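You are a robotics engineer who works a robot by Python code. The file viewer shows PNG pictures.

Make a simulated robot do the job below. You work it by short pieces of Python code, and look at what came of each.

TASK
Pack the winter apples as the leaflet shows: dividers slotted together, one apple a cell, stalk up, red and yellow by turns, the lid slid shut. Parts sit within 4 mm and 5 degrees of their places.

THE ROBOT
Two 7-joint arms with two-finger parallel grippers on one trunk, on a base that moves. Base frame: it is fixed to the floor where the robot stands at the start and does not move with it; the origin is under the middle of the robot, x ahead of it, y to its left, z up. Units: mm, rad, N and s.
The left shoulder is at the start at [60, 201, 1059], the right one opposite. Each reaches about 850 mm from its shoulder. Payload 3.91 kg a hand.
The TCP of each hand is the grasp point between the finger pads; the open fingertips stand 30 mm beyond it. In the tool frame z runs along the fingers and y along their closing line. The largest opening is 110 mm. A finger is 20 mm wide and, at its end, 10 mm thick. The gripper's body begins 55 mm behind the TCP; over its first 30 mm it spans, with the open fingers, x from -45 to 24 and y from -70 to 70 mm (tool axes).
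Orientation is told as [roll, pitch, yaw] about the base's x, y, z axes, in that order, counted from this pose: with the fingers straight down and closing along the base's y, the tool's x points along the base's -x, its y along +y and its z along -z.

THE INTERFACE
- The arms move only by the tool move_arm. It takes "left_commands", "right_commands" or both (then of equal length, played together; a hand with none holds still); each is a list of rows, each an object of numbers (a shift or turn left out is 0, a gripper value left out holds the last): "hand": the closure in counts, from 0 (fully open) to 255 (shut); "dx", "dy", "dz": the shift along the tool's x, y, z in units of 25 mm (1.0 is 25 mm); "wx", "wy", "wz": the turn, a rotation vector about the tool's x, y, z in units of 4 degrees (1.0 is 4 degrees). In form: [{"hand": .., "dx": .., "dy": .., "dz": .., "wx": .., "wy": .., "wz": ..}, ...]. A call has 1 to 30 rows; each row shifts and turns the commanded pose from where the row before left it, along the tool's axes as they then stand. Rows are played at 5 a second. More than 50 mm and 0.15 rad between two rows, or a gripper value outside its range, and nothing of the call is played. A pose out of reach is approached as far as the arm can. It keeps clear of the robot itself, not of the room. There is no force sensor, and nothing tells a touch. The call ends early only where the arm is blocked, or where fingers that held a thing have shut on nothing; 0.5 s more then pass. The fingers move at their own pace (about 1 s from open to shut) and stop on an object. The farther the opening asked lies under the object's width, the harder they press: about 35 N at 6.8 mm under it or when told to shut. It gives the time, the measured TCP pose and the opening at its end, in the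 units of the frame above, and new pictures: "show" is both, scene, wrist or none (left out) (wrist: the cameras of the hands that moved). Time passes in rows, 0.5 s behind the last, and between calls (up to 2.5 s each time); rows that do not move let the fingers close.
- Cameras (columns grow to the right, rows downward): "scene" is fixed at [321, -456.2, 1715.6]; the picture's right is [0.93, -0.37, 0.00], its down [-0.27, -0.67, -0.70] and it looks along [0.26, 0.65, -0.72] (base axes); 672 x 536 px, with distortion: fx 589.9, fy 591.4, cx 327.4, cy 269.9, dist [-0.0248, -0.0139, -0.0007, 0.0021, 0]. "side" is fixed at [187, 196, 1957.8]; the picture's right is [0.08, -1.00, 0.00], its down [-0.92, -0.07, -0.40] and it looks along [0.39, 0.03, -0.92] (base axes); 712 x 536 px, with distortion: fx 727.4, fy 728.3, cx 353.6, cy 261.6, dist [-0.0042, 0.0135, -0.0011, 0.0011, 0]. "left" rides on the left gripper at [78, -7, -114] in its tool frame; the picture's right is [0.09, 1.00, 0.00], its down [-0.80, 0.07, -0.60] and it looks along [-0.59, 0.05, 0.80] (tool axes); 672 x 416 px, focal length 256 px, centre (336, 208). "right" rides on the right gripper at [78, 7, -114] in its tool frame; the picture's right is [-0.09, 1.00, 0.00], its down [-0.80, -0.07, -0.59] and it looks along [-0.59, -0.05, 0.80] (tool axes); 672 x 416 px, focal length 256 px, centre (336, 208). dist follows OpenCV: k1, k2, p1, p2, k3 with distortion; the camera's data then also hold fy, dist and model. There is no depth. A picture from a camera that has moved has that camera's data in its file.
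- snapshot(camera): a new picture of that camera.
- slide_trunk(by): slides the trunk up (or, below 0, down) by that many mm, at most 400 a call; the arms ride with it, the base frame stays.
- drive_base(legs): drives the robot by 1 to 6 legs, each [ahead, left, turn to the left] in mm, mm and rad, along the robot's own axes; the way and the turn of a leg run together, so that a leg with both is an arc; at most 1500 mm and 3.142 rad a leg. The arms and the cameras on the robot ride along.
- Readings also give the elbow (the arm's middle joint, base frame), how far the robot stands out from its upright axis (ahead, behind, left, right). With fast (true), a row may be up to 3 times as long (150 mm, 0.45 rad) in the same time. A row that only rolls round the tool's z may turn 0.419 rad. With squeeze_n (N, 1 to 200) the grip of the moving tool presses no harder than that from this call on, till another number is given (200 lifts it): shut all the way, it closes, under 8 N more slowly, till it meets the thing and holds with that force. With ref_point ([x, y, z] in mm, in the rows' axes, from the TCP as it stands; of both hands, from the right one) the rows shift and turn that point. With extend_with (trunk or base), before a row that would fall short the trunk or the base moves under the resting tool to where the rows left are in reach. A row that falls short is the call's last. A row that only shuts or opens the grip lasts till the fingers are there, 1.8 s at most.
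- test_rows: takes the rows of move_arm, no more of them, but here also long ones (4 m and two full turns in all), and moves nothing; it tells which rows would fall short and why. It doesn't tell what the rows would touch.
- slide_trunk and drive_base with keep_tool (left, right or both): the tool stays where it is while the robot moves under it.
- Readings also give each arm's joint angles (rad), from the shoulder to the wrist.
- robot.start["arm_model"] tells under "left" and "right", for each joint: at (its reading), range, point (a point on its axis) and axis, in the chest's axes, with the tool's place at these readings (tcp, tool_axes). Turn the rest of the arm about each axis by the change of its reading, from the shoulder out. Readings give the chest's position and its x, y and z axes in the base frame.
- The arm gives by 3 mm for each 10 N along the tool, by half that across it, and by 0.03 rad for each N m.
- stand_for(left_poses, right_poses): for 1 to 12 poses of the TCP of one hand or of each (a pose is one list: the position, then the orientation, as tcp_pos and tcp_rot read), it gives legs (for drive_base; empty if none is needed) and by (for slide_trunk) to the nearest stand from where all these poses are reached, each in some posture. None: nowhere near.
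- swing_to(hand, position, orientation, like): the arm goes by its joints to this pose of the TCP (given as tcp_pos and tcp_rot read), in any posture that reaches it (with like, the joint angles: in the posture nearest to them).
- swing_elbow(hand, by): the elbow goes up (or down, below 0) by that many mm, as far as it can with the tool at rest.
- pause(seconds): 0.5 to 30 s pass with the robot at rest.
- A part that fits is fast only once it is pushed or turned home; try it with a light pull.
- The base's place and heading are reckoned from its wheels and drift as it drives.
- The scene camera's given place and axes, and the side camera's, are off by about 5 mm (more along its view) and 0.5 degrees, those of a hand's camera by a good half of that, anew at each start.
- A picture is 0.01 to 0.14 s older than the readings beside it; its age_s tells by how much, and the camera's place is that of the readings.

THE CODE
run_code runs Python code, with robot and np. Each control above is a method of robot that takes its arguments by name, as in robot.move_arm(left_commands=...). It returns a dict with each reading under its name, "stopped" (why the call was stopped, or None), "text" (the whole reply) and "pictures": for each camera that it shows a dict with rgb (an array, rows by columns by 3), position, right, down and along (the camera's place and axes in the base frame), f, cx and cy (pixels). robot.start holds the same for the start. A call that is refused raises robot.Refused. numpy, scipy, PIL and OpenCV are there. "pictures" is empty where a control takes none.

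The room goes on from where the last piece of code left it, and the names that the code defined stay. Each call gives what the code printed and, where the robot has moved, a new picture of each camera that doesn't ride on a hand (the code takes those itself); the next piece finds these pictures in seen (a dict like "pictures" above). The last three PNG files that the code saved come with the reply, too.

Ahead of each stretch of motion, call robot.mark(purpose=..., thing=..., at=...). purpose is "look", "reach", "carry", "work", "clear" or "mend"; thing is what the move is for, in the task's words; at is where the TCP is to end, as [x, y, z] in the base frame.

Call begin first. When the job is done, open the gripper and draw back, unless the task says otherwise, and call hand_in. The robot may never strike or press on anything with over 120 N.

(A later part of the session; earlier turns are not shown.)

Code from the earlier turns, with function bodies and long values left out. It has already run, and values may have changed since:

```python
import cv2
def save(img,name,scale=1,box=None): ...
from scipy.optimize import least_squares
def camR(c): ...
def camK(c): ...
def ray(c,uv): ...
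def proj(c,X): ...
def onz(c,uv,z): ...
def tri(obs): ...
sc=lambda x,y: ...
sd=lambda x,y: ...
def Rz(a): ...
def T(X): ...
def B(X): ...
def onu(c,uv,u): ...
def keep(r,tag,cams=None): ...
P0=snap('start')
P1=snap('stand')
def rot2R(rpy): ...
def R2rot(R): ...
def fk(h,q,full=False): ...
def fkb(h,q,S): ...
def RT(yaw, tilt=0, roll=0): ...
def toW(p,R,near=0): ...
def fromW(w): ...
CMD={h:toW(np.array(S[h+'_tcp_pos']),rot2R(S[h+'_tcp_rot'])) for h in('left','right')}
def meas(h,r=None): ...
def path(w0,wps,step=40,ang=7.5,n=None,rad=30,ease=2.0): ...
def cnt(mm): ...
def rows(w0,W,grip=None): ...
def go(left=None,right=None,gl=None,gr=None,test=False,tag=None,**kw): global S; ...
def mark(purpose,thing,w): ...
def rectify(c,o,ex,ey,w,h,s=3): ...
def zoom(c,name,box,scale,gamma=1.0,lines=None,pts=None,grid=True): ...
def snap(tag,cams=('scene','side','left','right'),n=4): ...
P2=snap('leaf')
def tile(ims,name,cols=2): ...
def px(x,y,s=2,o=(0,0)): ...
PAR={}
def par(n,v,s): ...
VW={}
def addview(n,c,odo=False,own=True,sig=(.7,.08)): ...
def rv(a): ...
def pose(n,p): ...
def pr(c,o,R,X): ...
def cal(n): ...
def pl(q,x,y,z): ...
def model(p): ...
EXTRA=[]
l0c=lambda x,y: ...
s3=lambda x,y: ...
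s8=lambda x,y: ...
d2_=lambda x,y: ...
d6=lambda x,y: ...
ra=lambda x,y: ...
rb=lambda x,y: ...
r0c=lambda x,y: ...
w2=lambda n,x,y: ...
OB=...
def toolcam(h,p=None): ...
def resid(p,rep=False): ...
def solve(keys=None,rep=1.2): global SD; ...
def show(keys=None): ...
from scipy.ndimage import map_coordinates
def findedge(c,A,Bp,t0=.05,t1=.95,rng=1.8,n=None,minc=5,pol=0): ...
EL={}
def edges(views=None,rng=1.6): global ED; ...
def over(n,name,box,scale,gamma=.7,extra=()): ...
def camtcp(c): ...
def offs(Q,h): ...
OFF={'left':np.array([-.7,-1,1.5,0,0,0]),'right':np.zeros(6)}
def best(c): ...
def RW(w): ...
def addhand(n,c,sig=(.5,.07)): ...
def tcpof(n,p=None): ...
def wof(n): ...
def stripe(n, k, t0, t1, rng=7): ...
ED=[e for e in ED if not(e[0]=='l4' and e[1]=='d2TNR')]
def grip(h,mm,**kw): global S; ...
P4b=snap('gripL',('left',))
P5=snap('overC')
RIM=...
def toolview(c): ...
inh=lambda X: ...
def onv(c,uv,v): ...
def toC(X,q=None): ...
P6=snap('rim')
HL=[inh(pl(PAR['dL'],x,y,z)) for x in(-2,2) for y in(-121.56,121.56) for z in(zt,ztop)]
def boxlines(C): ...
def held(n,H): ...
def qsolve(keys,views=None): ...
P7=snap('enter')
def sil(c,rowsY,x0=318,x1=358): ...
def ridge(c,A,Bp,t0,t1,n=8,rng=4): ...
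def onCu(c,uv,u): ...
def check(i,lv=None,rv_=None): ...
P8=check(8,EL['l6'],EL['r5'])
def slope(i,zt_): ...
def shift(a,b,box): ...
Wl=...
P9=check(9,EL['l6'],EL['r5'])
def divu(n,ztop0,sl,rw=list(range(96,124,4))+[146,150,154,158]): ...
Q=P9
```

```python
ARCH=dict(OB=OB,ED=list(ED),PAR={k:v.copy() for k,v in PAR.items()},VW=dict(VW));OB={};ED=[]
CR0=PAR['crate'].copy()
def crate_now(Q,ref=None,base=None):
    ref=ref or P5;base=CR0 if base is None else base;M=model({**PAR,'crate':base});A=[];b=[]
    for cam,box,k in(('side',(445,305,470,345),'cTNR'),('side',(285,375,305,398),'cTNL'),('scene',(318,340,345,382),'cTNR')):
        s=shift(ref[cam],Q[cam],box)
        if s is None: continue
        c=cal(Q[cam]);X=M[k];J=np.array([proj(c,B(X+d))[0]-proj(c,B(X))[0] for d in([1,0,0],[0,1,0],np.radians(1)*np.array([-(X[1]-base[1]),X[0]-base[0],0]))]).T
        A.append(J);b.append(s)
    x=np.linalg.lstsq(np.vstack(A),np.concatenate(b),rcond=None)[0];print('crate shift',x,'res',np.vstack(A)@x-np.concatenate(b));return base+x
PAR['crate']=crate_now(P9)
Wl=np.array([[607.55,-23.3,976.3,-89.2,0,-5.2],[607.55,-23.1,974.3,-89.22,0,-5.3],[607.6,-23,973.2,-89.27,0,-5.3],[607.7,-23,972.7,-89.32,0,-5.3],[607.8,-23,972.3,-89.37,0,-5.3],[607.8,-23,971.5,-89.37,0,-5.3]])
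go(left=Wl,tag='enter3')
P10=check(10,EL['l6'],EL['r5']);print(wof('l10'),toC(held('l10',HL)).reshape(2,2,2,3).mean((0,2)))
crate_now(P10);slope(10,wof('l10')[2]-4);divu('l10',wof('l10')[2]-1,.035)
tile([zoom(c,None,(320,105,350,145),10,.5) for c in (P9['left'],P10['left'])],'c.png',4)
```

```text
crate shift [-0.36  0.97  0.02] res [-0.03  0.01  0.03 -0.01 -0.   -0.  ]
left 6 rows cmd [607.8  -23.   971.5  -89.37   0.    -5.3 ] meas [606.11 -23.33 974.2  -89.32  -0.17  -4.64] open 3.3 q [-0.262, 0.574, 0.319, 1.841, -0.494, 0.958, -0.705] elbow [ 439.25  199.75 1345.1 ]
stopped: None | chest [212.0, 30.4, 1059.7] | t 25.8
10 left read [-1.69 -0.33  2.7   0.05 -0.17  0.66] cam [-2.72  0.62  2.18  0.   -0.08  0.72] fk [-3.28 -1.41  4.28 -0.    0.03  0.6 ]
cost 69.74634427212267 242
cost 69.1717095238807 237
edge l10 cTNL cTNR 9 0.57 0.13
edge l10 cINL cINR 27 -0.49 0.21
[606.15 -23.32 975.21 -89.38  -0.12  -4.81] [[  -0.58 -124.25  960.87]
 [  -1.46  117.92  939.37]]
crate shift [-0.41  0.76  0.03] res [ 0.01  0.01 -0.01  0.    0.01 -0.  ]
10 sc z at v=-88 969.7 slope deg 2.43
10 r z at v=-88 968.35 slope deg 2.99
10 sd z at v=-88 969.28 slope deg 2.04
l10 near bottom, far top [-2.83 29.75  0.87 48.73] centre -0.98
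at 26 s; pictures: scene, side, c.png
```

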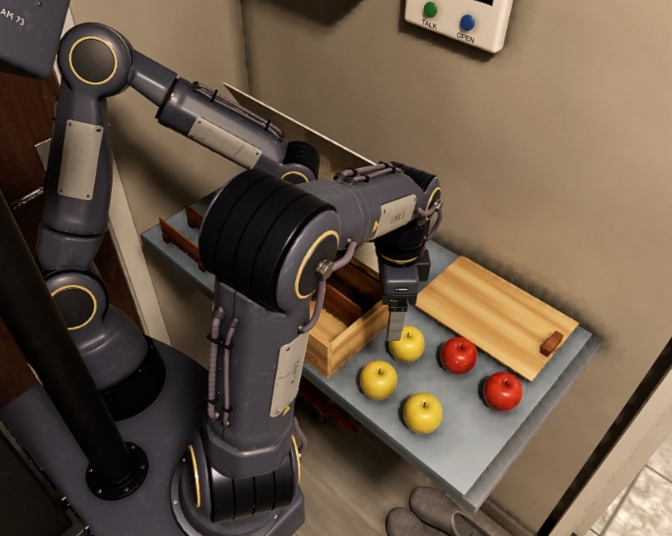

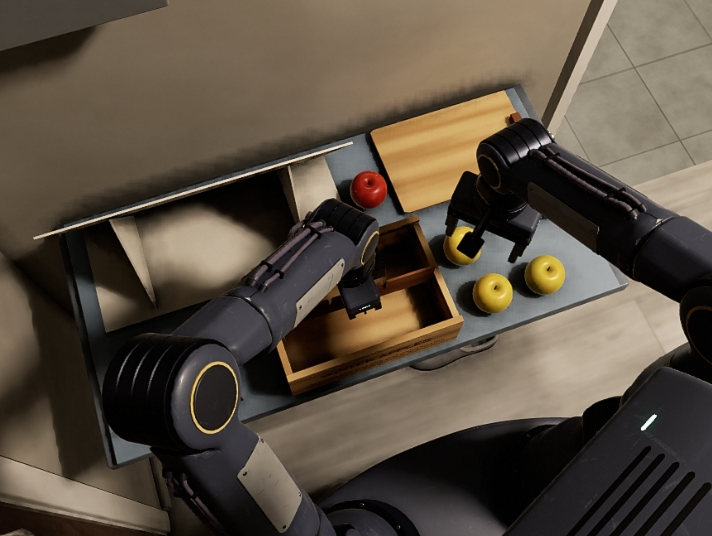

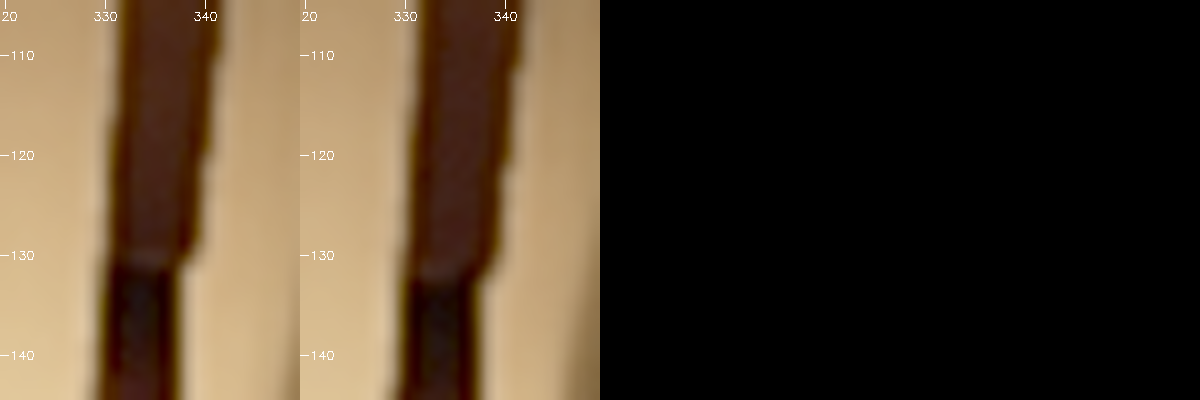

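```python
w0=CMD['left'].copy();w1=w0+[.85,.1,.3,-.15,0,0]
go(left=np.linspace(w0,w1,6)[1:],tag='sweep')
P11=check(11,EL['l6'],EL['r5']);print(wof('l11'),toC(held('l11',HL)).reshape(2,2,2,3).mean((0,2)))
crate_now(P11);slope(11,wof('l11')[2]-4);divu('l11',wof('l11')[2]-1,.035)
tile([zoom(c,None,(320,105,350,145),10,.5) for c in (P10['left'],P11['left'])],'c.png',4)
```

```text
left 5 rows cmd [608.65 -22.9  971.8  -89.52   0.    -5.3 ] meas [607.48 -22.95 971.9  -89.37  -0.11  -5.33] open 3.3 q [-0.253, 0.576, 0.321, 1.841, -0.489, 0.948, -0.716] elbow [ 437.85  202.24 1340.9 ]
stopped: None | chest [212.1, 30.9, 1059.6] | t 26.9
11 left read [-1.17 -0.05  0.1   0.15 -0.11 -0.03] cam [-2.07 -0.36  0.34  0.12 -0.15 -0.05] fk [-2.51 -1.1   2.47  0.06 -0.02 -0.04]
cost 107.57257682926054 417
cost 105.48796539351623 424
edge l11 cTNL cTNR 9 0.55 0.11
edge l11 cINL cINR 29 -0.58 0.24
[607.84 -23.27 973.35 -89.43  -0.14  -5.46] [[   1.   -124.37  960.46]
 [   0.31  117.53  936.19]]
crate shift [-0.38  0.76  0.02] res [-0.03  0.    0.02 -0.01 -0.    0.01]
11 sc z at v=-88 970.67 slope deg 2.3
11 r z at v=-88 972.14 slope deg 1.73
11 sd z at v=-88 972.19 slope deg 2.26
l11 near bottom, far top [-1.13 29.4   2.68 48.99] centre 0.77
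at 27 s; pictures: scene, side, c.png
```

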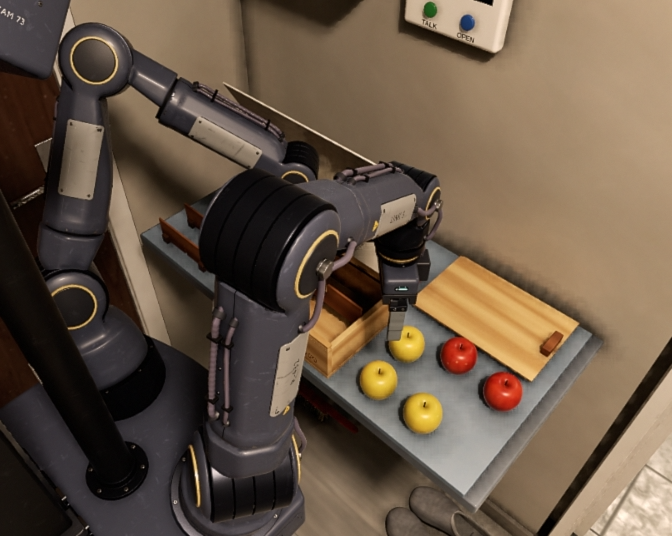

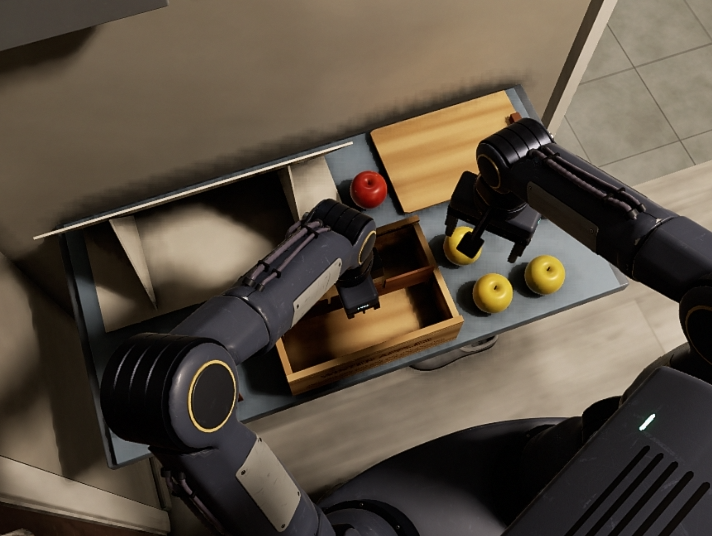

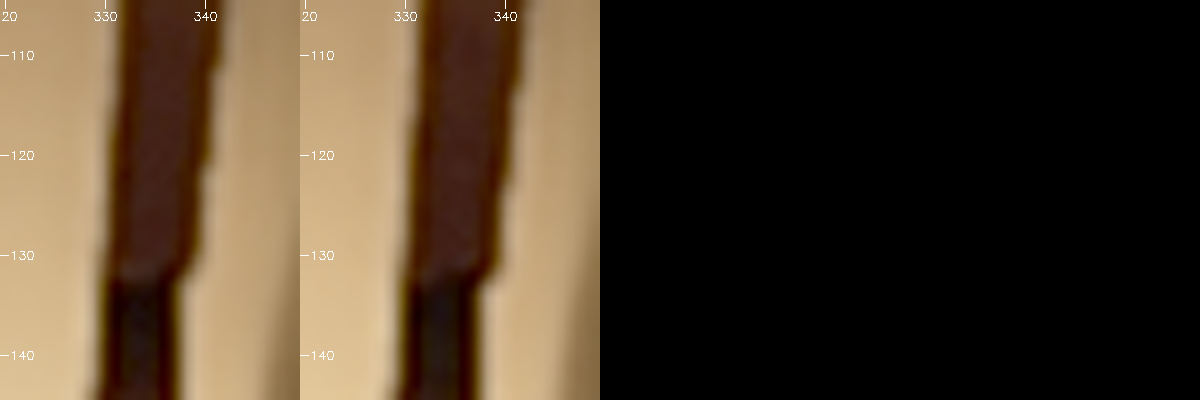

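```python
mark('carry','the long divider',[607.2,-21.7,929])
Wl=np.array([[608.55,-22.6,970.3,-89.5,0,-5.7],[608.45,-22.1,967.5,-89.45,0,-6.3],[608.35,-21.7,963.5,-89.45,0,-6.8],[608.3,-21.5,958,-89.45,0,-6.9]])
go(left=Wl,tag='down1')
d=meas('left')-CMD['left'];print(d)
if d[2]<3.6 and abs(d[5]-.2)<.45:
    Wl=np.array([[608.3,-21.5,z,-89.45,0,-6.9] for z in(954,948,942,936,931,927.5,926)])
    go(left=Wl,tag='down2')
P12=check(12,['cTNL cTNR .2 .55','cTFL cTFR .2 .6','cIFL cIFR .25 .6'],EL['r5']);print(wof('l12'))
crate_now(P12);slope(12,wof('l12')[2]-2)
tile([zoom(c,None,(320,105,350,145),10,.5) for c in (P11['left'],P12['left'])],'c.png',4)
over('r12','b.png',(300,0,672,200),3,.55)
```

```text
left 4 rows cmd [608.3  -21.5  958.   -89.45   0.    -6.9 ] meas [606.89 -21.81 958.7  -89.32  -0.09  -6.76] open 3.3 q [-0.23, 0.59, 0.318, 1.869, -0.494, 0.887, -0.724] elbow [ 441.12  204.17 1339.8 ]
stopped: None | chest [212.1, 30.8, 1059.7] | t 28.2
[-1.41 -0.31  0.7   0.13 -0.09  0.14]
left 7 rows cmd [608.3  -21.5  926.   -89.45   0.    -6.9 ] meas [607.3  -21.89 928.8  -89.36   0.03  -7.39] open 3.3 q [-0.223, 0.648, 0.288, 1.895, -0.531, 0.799, -0.709] elbow [ 460.41  202.23 1328.2 ]
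stopped: None | chest [211.6, 30.7, 1059.9] | t 29.8
12 left read [-1.   -0.39  2.8   0.09  0.03 -0.49] cam [-1.54  0.83  3.02  0.06 -0.04 -0.22] fk [-2.51 -1.18  4.97 -0.02  0.06 -0.3 ]
cost 118.84648246145984 553
cost 116.34834791531718 588
[607.14 -21.5  930.2  -89.39   0.02  -7.29]
crate shift [-0.4   0.75  0.02] res [ 0.01  0.01  0.   -0.    0.   -0.01]
12 sc z at v=-88 931.47 slope deg 20.93
12 r z at v=-88 930.06 slope deg 0.49
12 sd z at v=-88 929.64 slope deg 0.43
at 30 s; pictures: scene, side, c.png, b.png
```

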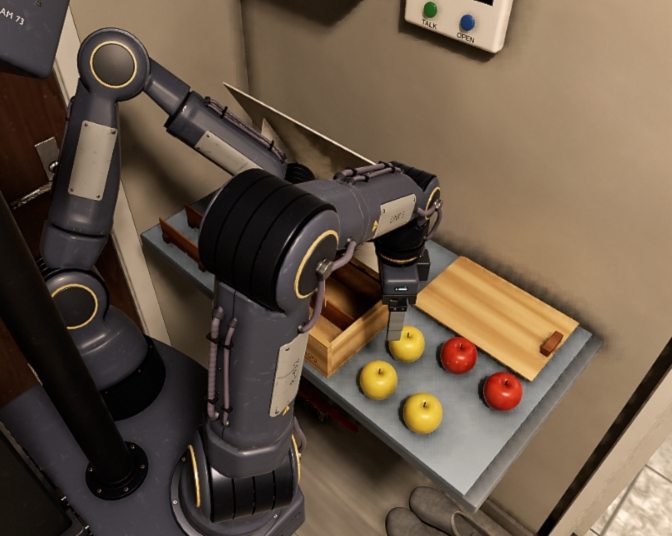

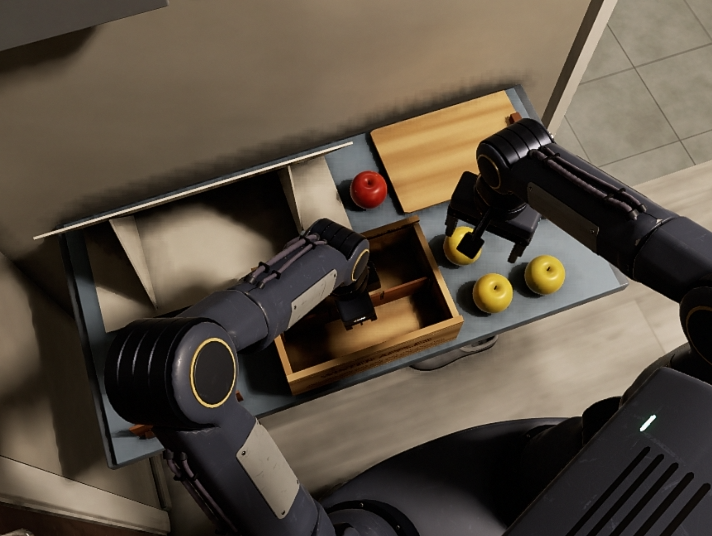

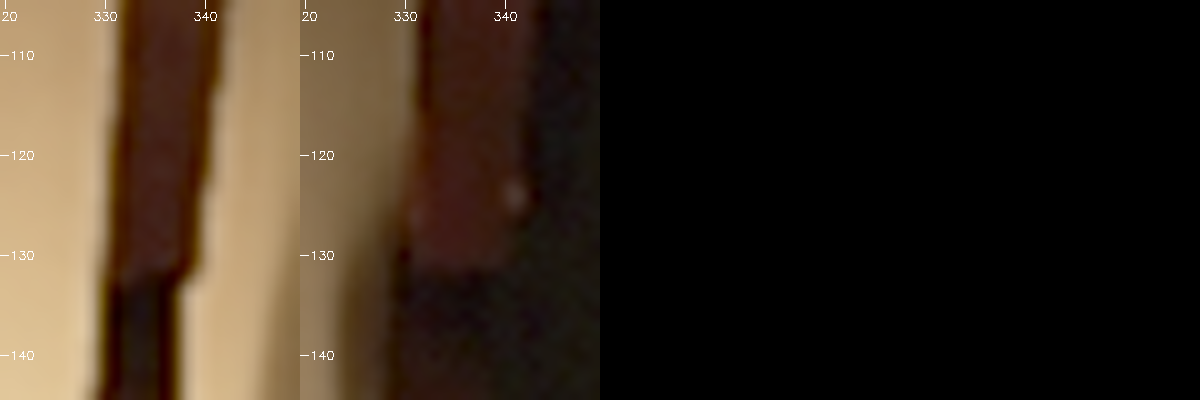

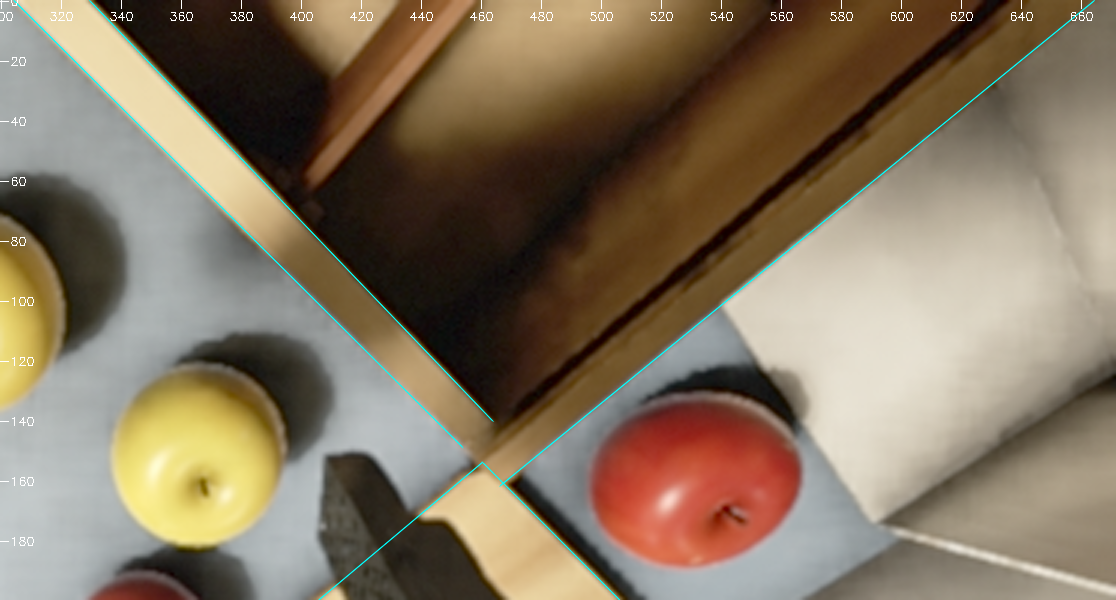

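```python
PAR['crate']=crate_now(P12)
# finger profile from the hand camera (front face at x=10)
tv=toolview(P5['left'])
def ontx(c,uv,x):
    o,d=ray(c,uv);o=T(o);d=T(d);return o+d*(x-o[0])/d[0]
tv2=toolview(P2['left'])
for uv in[(375,171),(377,178),(378.5,188),(381,191),(389,193),(391,198),(393.8,209),(283,166),(279,182),(268.5,185),(260,209)]: print(uv,ontx(tv2,uv,10))
tile([zoom(P2['left'],None,(225,150,425,265),6,.5),zoom(P0['scene'],None,(290,330,345,435),7,.7)],'a.png')
tile([zoom(P1['scene'],None,(125,70,215,165),8,.7),zoom(P5['side'],None,(435,170,545,275),7,.6)],'b.png')
AP={'y1':(630,-200),'y2':(554,-235),'y3':(550,-318),'r1':(672,-298),'r2':(665,-392),'r3':(780,-112)}
for k,uv in zip(AP,[(462.5,245.5),(492.5,292.5),(544.5,275),(497,209),(551.5,197.5),(368.5,189.5)]): AP[k]=T(onz(cal('sd0'),uv,902))[:2];print(k,AP[k])
```

```text
crate shift [-0.4   0.75  0.02] res [ 0.01  0.01  0.   -0.    0.   -0.01]
(375, 171) [10.   25.57 21.77]
(377, 178) [10.   25.63 13.83]
(378.5, 188) [10.   24.98  3.53]
(381, 191) [10.   25.87  0.81]
(389, 193) [10.   29.73 -0.54]
(391, 198) [10.   29.94 -4.94]
(393.8, 209) [ 10.    29.6  -13.92]
(283, 166) [ 10.   -26.04  19.44]
(279, 182) [ 10.   -25.34   2.41]
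(268.5, 185) [ 10.   -29.8   -1.05]
(260, 209) [ 10.   -29.44 -20.46]
y1 [ 649.14 -220.07]
y2 [ 560.43 -233.4 ]
y3 [ 560.69 -321.76]
r1 [ 690.88 -297.84]
r2 [ 681.16 -390.49]
r3 [ 792.47 -112.84]
at 30 s; pictures: b.png
```

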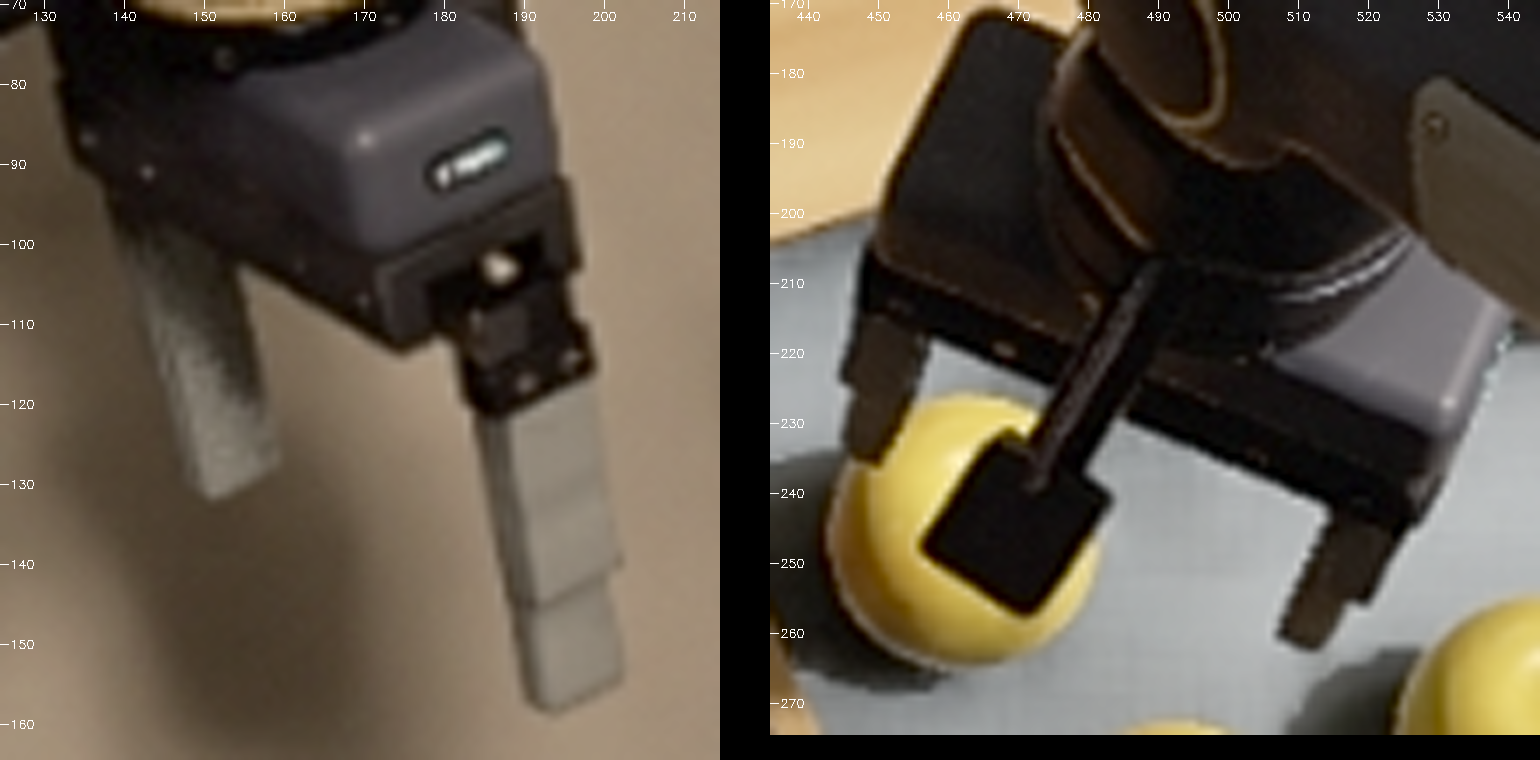

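```python
def outline(c,X,R=30,n=48):
    p=proj(c,B(X))[0];o=T(c['position']);d=(X-o)/np.linalg.norm(X-o);e1=np.cross(d,[0,1,0.]);e1/=np.linalg.norm(e1);e2=np.cross(d,e1)
    im=np.asarray(c['rgb'],float);sat=im[...,0]-im[...,2];out=[]
    for a in np.linspace(0,2*np.pi,n,endpoint=False):
        q=proj(c,B(X+R*(np.cos(a)*e1+np.sin(a)*e2)))[0];L=np.linalg.norm(q-p);u=(q-p)/L
        s=np.arange(L*.8,L*1.22,.1);g=p+s[:,None]*u
        if g.min()<2 or g[:,0].max()>im.shape[1]-3: continue
        pf=map_coordinates(sat,[g[:,1],g[:,0]],order=1);df=pf[:-10]-pf[10:];i=df.argmax()
        if df[i]>14 and 0<i<len(df)-1 and pf[-1]<15: out.append(g[i+5])
    return np.array(out)
def fitapple(k,views,z0=902,verbose=True,fix=None):
    X=np.r_[AP[k][:2],z0];rs=[]
    for n in views:
        c=cal(n)
        for uv in outline(c,X):
            o,d=ray(c,uv);rs.append(np.r_[T(o),T(d)])
    rs=np.array(rs)
    def f(x):
        s=np.array([1,1,x[3]/x[4]]);o=(rs[:,:3]-x[:3])*s;d=rs[:,3:]*s;d/=np.linalg.norm(d,axis=1)[:,None]
        return np.r_[np.linalg.norm(np.cross(o,d),axis=1)-x[3],(x[4]-x[3]*.97)/2]
    s=least_squares(f,[*X,30,29],loss='cauchy',f_scale=.6)
    if verbose: print(k,s.x,len(rs),'mad',np.median(np.abs(s.fun)).round(2))
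    return s.x
AF={}
for k,vs in {'y1':['sd0','sc0','r2','r5'],'y2':['sd0','sc0','r2','r5','r0'],'y3':['sd0','sc0','r2','r0'],'r1':['sd0','sc0','r2','r5','l2'],'r2':['sd0','sc0','r2','l2'],'r3':['sd0','sc0','r2','r5','l6']}.items(): AF[k]=fitapple(k,vs)
tile([zoom(P6['left'],None,(455,190,545,265),8,.6),zoom(P2['left'],None,(550,180,640,245),8,.6),zoom(P5['right'],None,(485,120,575,195),8,.6),zoom(P2['scene'],None,(355,355,450,440),7,.8)],'a.png')
```

```text
y1 [ 649.47 -220.09  902.43   30.15   30.93] 177 mad 0.38
y2 [ 560.63 -233.16  901.92   30.16   32.79] 204 mad 0.53
y3 [ 561.89 -322.14  902.84   29.57   32.4 ] 143 mad 0.41
r1 [ 691.02 -298.26  903.22   29.88   30.72] 161 mad 0.41
r2 [ 681.66 -390.1   903.28   29.33   32.91] 107 mad 0.3
r3 [ 792.67 -113.06  902.28   30.19   31.26] 160 mad 0.45
at 30 s; pictures: a.png
```

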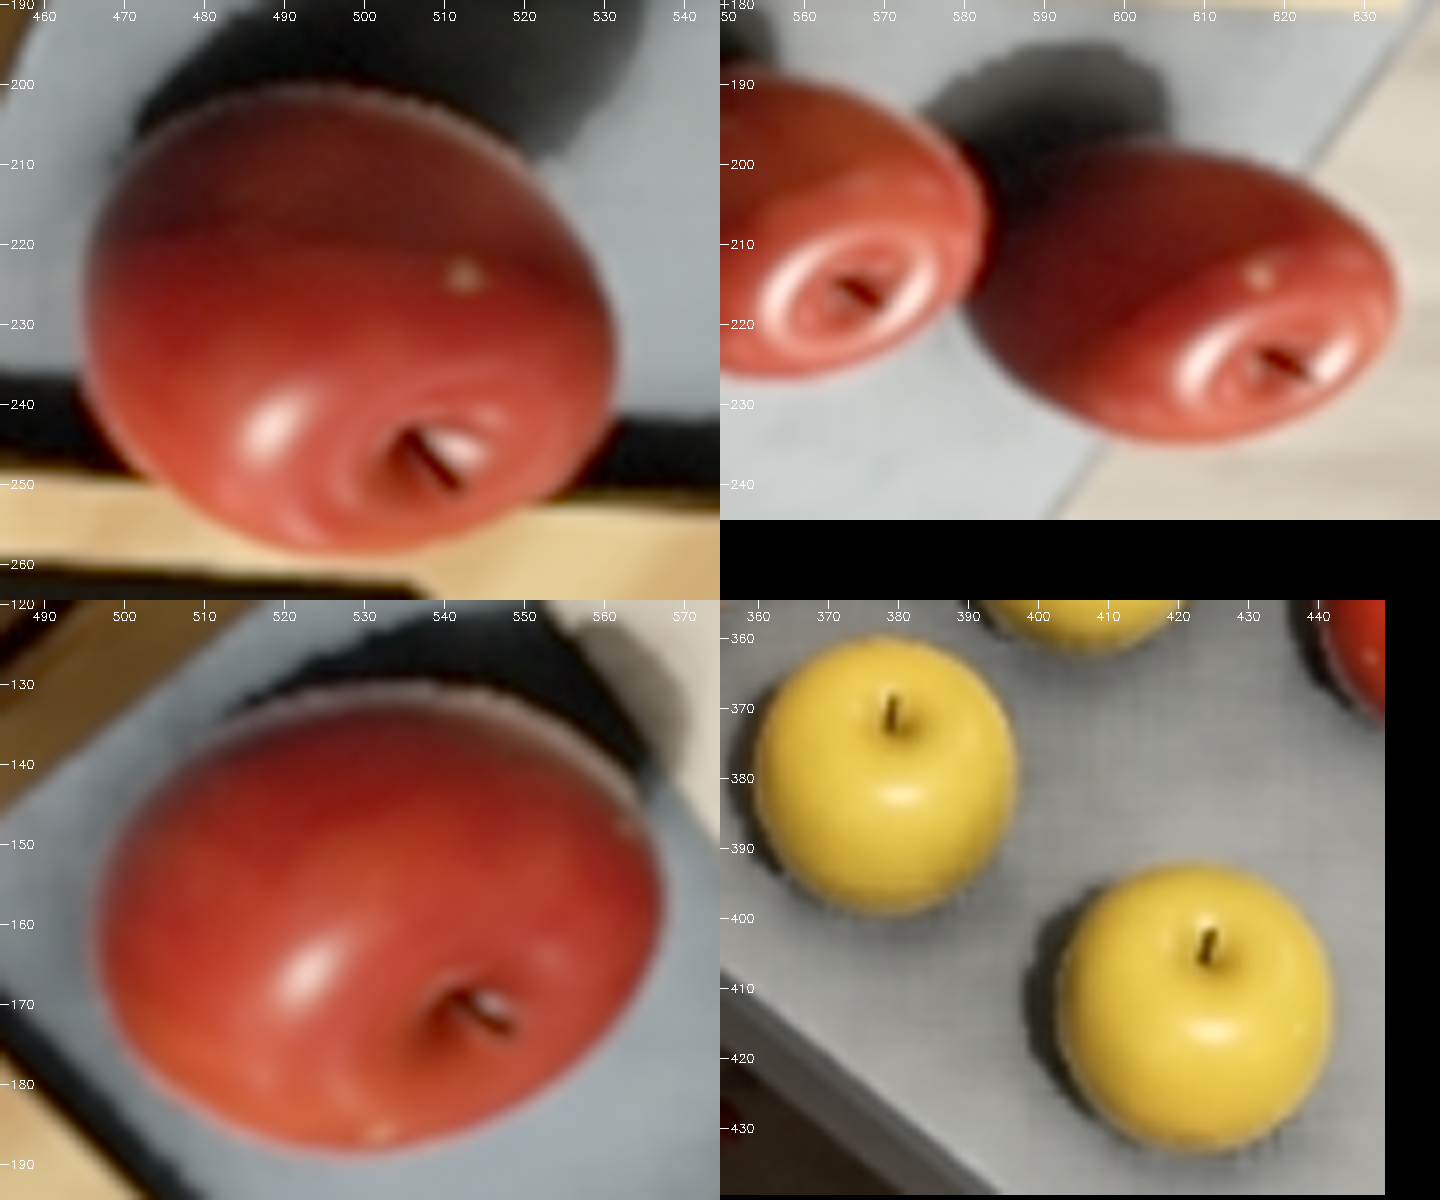

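```python
mark('clear','the long divider',meas('left'))
grip('left',26)
OFF['left']=np.array([-.9,.6,2.6,-.2,.12,.25])
g2=np.array([599.2,280.5,922.3,-89.34,0,0]);w=g2-OFF['left']
Wl=path(CMD['left'],[[608.3,-18,1025,-89.4,0,-5],[600,w[1]-75,1020,-89.2,0,-1],w+[0,0,50,0,0,0],w],step=36,rad=[35,50,25])
print(Wl[:,:3])
mark('reach','the first short divider',g2)
go(left=Wl,tag='at2')
P13=snap('13');offs(P13,'left');addhand('l13',P13['left'])
ED=stripe('l13','d1',.3,.9,4)+stripe('l13','d2',.42,.66,4)
qsolve(['e_l13'],['l13']);print(wof('l13'))
over('l13','a.png',(0,0,672,300),2.2,.55,['d2TNR d2TNL','d2TFR d2TFL','d2TNL d2TFL','d1TNR d1TNL','d1TFL d1BFL'])
zoom(P13['side'],'b.png',(240,200,480,400),5,.7)
```

```text
left opening 26.1 meas [606.98 -21.86 925.1  -89.61  -0.12  -6.93] None
[[ 608.3   -21.2   934.51]
 [ 608.3   -20.3   960.06]
 [ 608.29  -18.9   994.1 ]
 [ 607.68   -1.42 1021.19]
 [ 606.43   32.24 1023.87]
 [ 605.16   66.28 1023.11]
 [ 603.89  100.33 1022.35]
 [ 602.63  134.37 1021.58]
 [ 601.39  168.39 1020.31]
 [ 600.48  201.79 1013.93]
 [ 600.07  233.05 1000.58]
 [ 600.08  261.53  981.88]
 [ 600.1   279.15  953.74]
 [ 600.1   279.9   928.22]
 [ 600.1   279.9   919.7 ]]
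left 15 rows cmd [600.1  279.9  919.7  -89.14  -0.12  -0.25] meas [598.36 279.43 918.7  -89.25  -0.06  -0.06] open 26.1 q [0.346, 0.367, 0.079, 1.939, -0.513, 0.808, -1.497] elbow [ 374.27  295.21 1342.  ]
stopped: None | chest [211.6, 31.3, 1059.7] | t 34.7
13 left read [-1.74 -0.47 -1.   -0.11  0.06  0.19] cam [-1.66  0.95  0.74 -0.15  0.04  0.28] fk [-3.4  -1.3   1.82 -0.06  0.08  0.12]
l13 d1 N 23 -0.08 1.37
l13 d1 F 24 -0.91 0.17
l13 d2 N 10 -0.56 0.63
l13 d2 F 10 -0.96 0.1
cost 84.86715924686806 109
edge l13 d1TNR d1TNL 23 -0.57 1.31
edge l13 d2TNR d2TNL 10 -0.21 0.67
[598.63 279.86 919.89 -89.31  -0.08  -0.11]
at 35 s; pictures: scene, side, a.png, b.png
```

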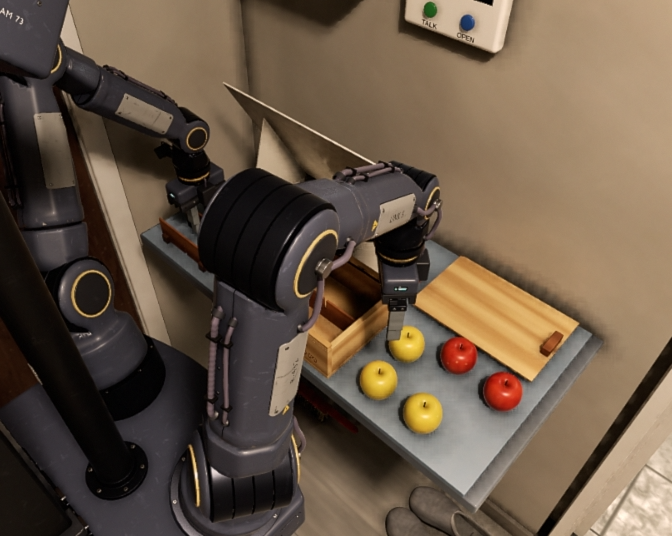

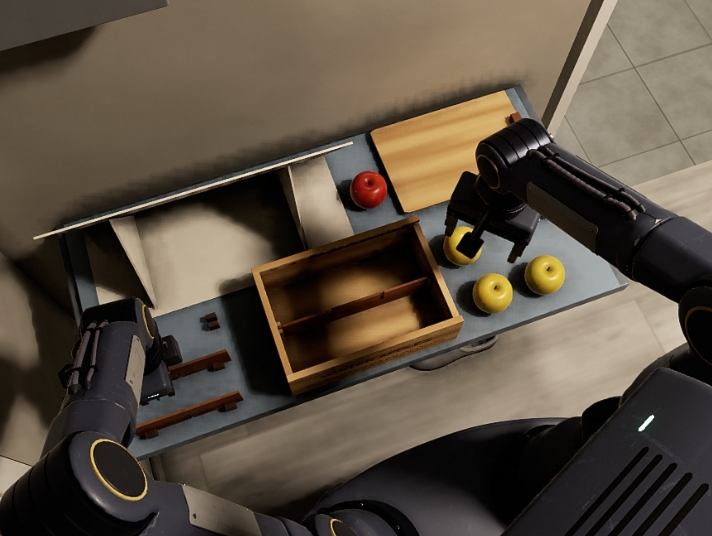

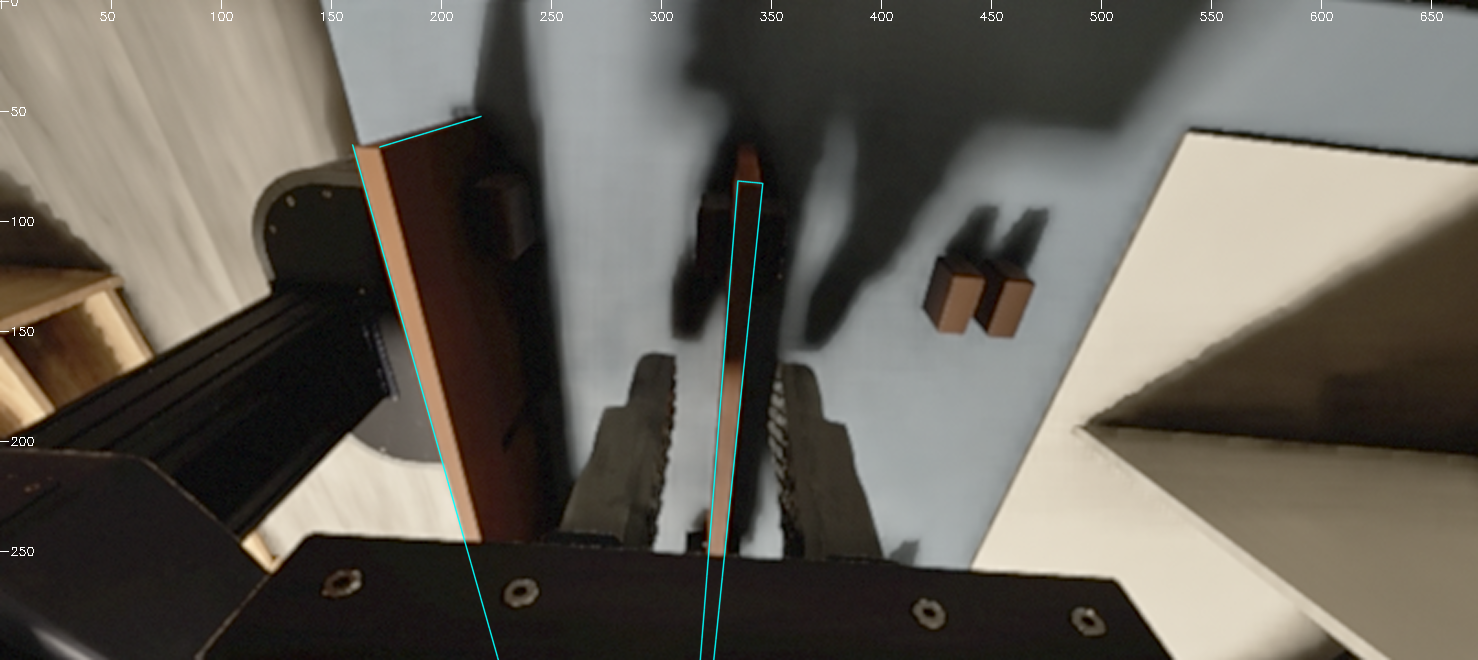

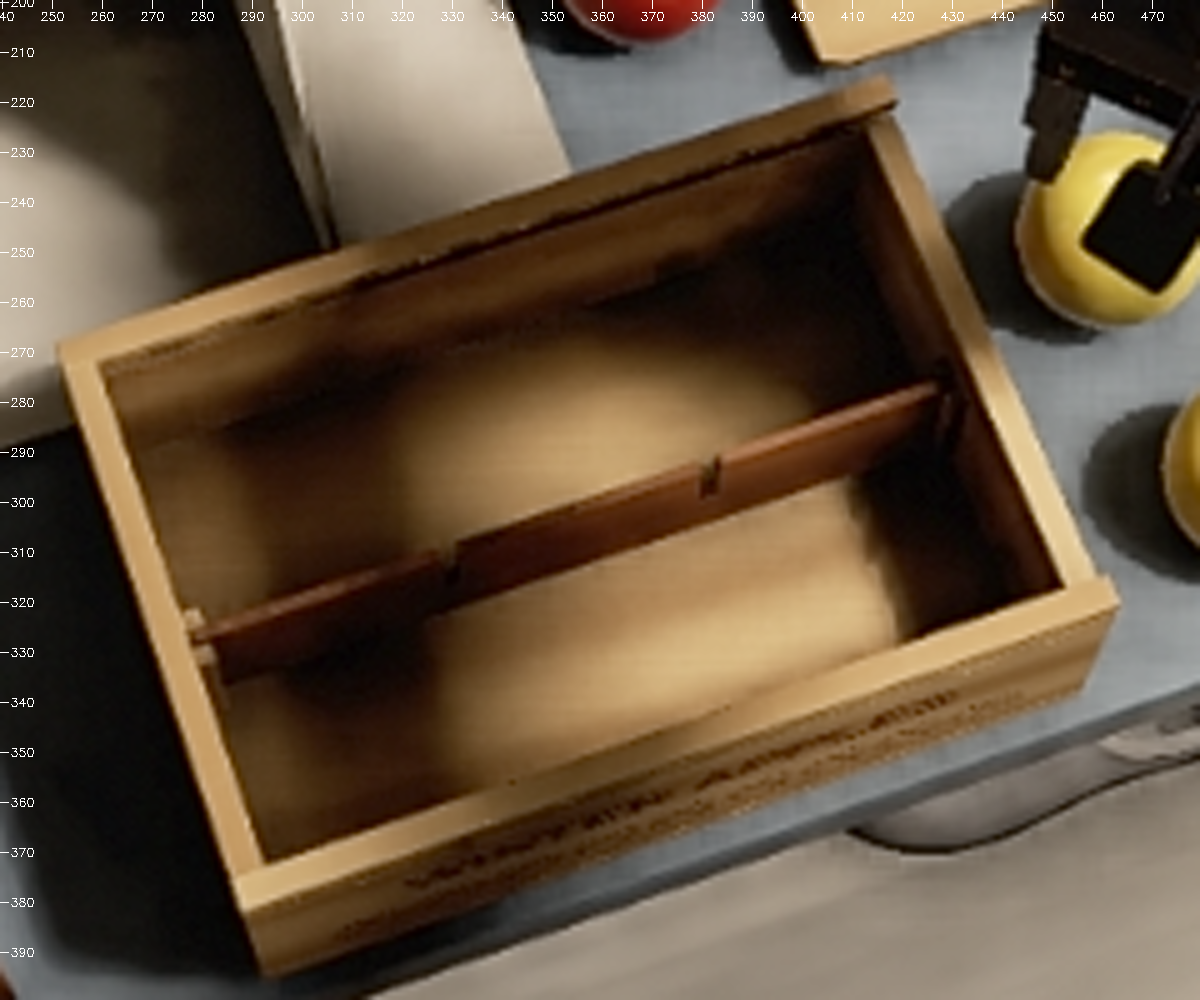

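```python
grip('left',0)
P13b=snap('13b',('left',))
PAR['crate']=crate_now(P13)
addview('sd13',P13['side'])
for uv in[px(446,553,5,(240,200)),px(710,466,5,(240,200))]: print('slot',toC(T(onz(cal('sd13'),uv,928.5))))
def tcp_for(X,yaw,hx,tilt=0,roll=0):
    w=np.r_[X,yaw,tilt,roll].astype(float);w[:3]-=RW(w)@np.array(hx,float);return w
OFF['left']=np.array([-1.3,.1,.4,-.15,.05,.18])
hx2=[-21.4,0,-.6]
w=tcp_for(pl(PAR['crate'],0,-41,1012),-12,hx2)-OFF['left']
c0=CMD['left']
Wl=path(c0,[c0+[0,0,45,0,0,0],[598,255,1022,-80,0,0],[590,30,1027,-28,0,0],w],step=34,rad=[20,30,60])
print(Wl)
Wr=path(CMD['right'],[[561.5,-234.5,1000,-45,0,0]],step=10,ang=7)
mark('carry','the first short divider',tcp_for(pl(PAR['crate'],0,-41,928.5),0.7,hx2))
go(left=Wl,right=Wr,gr={1:76},tag='hov2')
P14=snap('14');offs(P14,'left');offs(P14,'right');addhand('l14',P14['left']);addhand('r14',P14['right'])
PAR['dL']=PAR['crate'].copy()
def lifted(p,M):
    for k in list(M):
        if k[:2] in INC or k in('slL','slR'): M[k]=M[k]+[0,0,p['cd'][6]]
INC=['dL'];EXTRA.append(lifted)
over('l14','a.png',(0,0,672,300),2.2,.55,RIM+['dLTNR dLTNL','dLTFR dLTFL'])
over('r14','b.png',(0,0,672,300),2.2,.7,RIM)
```

```text
left opening 3.3 meas [598.73 279.04 919.1  -89.25  -0.06  -0.17] None
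crate shift [-0.38  0.74  0.02] res [ 0.01  0.03  0.03 -0.01 -0.   -0.06]
slot [ -0.04  42.12 928.5 ]
slot [ -0.76 -41.68 928.5 ]
[[ 600.1   279.9   927.92  -89.14   -0.12   -0.25]
 [ 600.07  279.58  952.57  -89.02   -0.12   -0.25]
 [ 599.38  271.41  984.25  -86.02   -0.08   -0.16]
 [ 598.2   254.56 1012.07  -80.49   -0.02   -0.04]
 [ 596.96  225.83 1022.61  -73.26   -0.     -0.  ]
 [ 595.85  194.45 1023.35  -66.01    0.      0.  ]
 [ 594.73  163.07 1024.04  -58.75    0.      0.  ]
 [ 593.62  131.69 1024.74  -51.5     0.      0.  ]
 [ 592.5   100.3  1025.44  -44.25    0.      0.  ]
 [ 591.39   68.55 1025.84  -36.99   -0.     -0.  ]
 [ 590.35   35.72 1024.79  -29.91   -0.01   -0.02]
 [ 589.46    2.99 1021.81  -23.39   -0.02   -0.06]
 [ 588.73  -29.47 1016.64  -17.54   -0.03   -0.12]
 [ 588.21  -53.76 1012.41  -13.27   -0.05   -0.16]
 [ 588.03  -61.85 1011.    -11.85   -0.05   -0.18]]
left 15 rows cmd [ 588.03  -61.85 1011.    -11.85   -0.05   -0.18] meas [ 586.96  -60.99 1013.1   -11.95    0.04   -0.07] open 3.3 q [-0.525, 0.559, 0.194, 1.759, -0.415, 1.101, 0.714] elbow [ 413.94  159.58 1356.  ]
right 15 rows cmd [ 561.5 -234.5 1000.   -45.     0.     0. ] meas [ 559.74 -234.5  1000.    -44.96   -0.08    0.08] open 76.1 q [-1.042, 0.274, -0.932, 2.096, -0.159, 0.929, 1.026] elbow [ 315.84 -294.1  1391.8 ]
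stopped: None | chest [211.9, 30.5, 1059.7] | t 39.7
14 left read [-1.07  0.87  2.1  -0.1   0.09  0.11] cam [-2.67  2.05  0.38 -0.06  0.03  0.15] fk [-3.44 -0.29  3.65 -0.03  0.21  0.1 ]
14 right read [-1.76  0.    0.    0.04 -0.08  0.08] cam [-1.09 -1.06  0.05 -0.08 -0.1  -0.14] fk [-3.13 -1.2   1.    0.06  0.03  0.13]
at 40 s; pictures: scene, side, a.png, b.png
```

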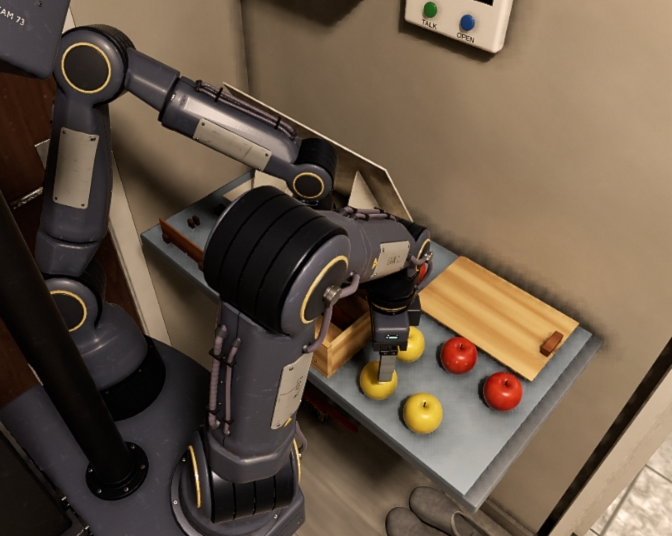

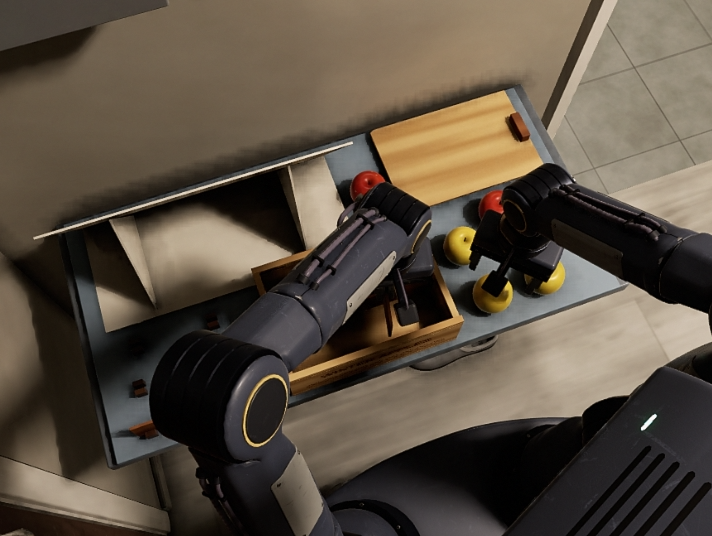

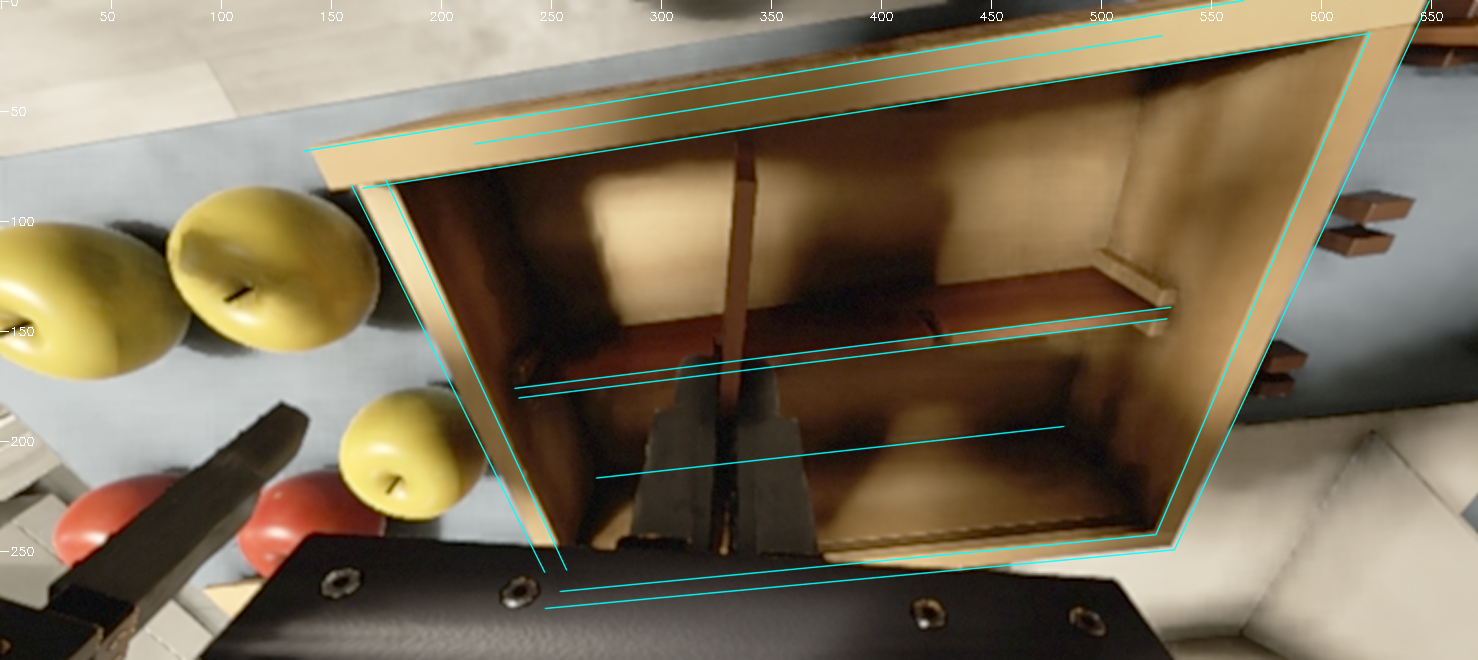

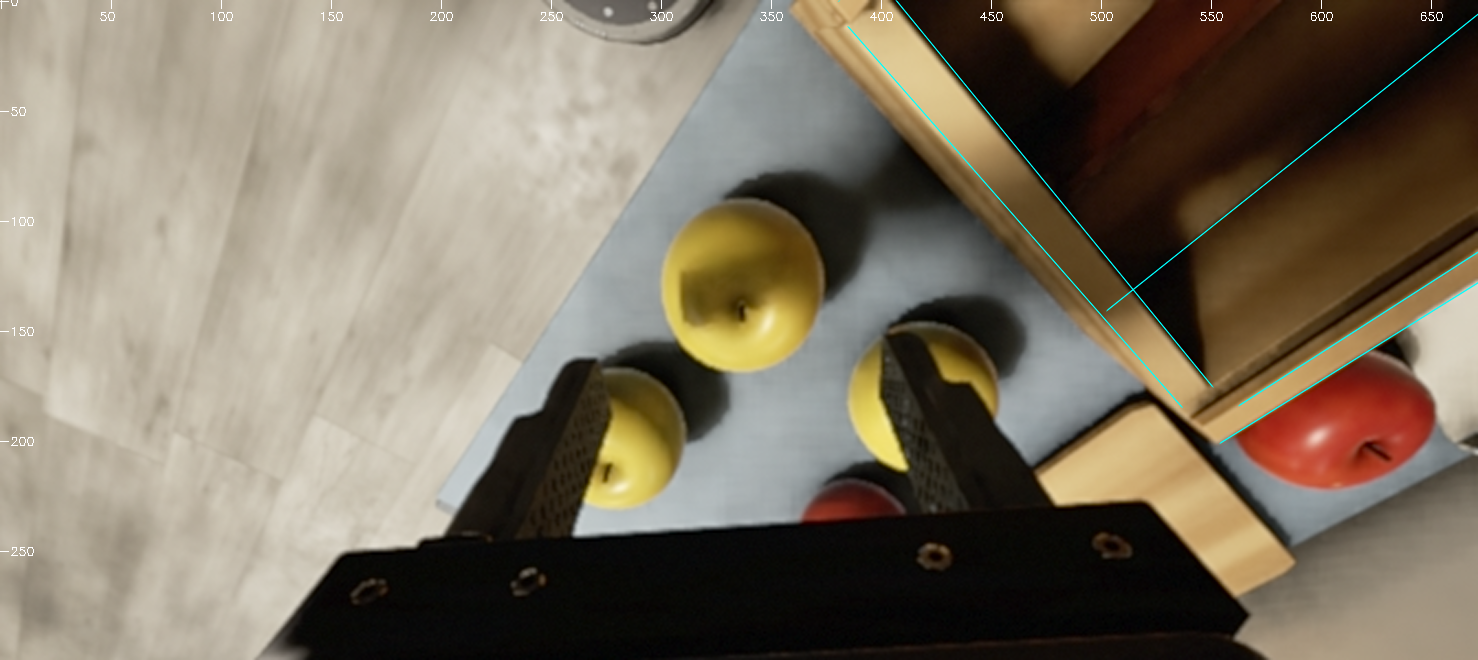

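```python
ED=[]
EL['l14']=['cINR cINL .1 .95','cINL cIFL','cTNL cTFL .1 .9','cEN cEF .05 .75','cEiN cEiF .05 .75','cTNR cTFR .005 .05','dLTFR dLTFL .72 .95','dLBNR dLBNL .72 .93','dLBNR dLBNL .18 .3']
for g in(3.5,1.5): edges(['l14'],g);qsolve(['e_l14'],['l14'])
print(wof('l14'),wof('l14')-CMD['left'],PAR['e_l14'])
def sbox(hx): return [np.array([hx[0]+x,y,hx[2]+z]) for y in(-2,2) for x in(-79.64,79.64) for z in(47,0)]
tile([zoom(toolview(c),None,(320,50,360,110),9,.5,lines=l) for c,l in((P13['left'],None),(P13b['left'],None),(P14['left'],None),(P14['left'],boxlines(sbox(hx2))))],'a.png',4)
M=model(PAR)
tile([zoom(cal('l14'),None,(400,105,545,170),8,.6,pts=proj(cal('l14'),B([pl(PAR['crate'],0,y,928.3) for y in(37.5,44.5,121.5)]))),over('l14',None,(130,0,672,260),2,.6)],'b.png',1)
```

```text
cost 91.43277429057825 218
edge l14 cINR cINL 30 0.44 0.24
edge l14 cEN cEF 26 0.05 0.41
edge l14 dLTFR dLTFL 13 -1.11 0.07
cost 91.98000729237378 213
edge l14 cINR cINL 29 0.43 0.24
edge l14 cEN cEF 24 0.05 0.43
edge l14 dLTFR dLTFL 13 -1.11 0.08
[ 586.5   -60.76 1014.13  -11.8    -0.08   -0.16] [-1.53  1.09  3.13  0.05 -0.03  0.02] [ 0.68 -0.12  1.75 -0.1   0.11  0.14]
at 40 s; pictures: a.png, b.png
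```

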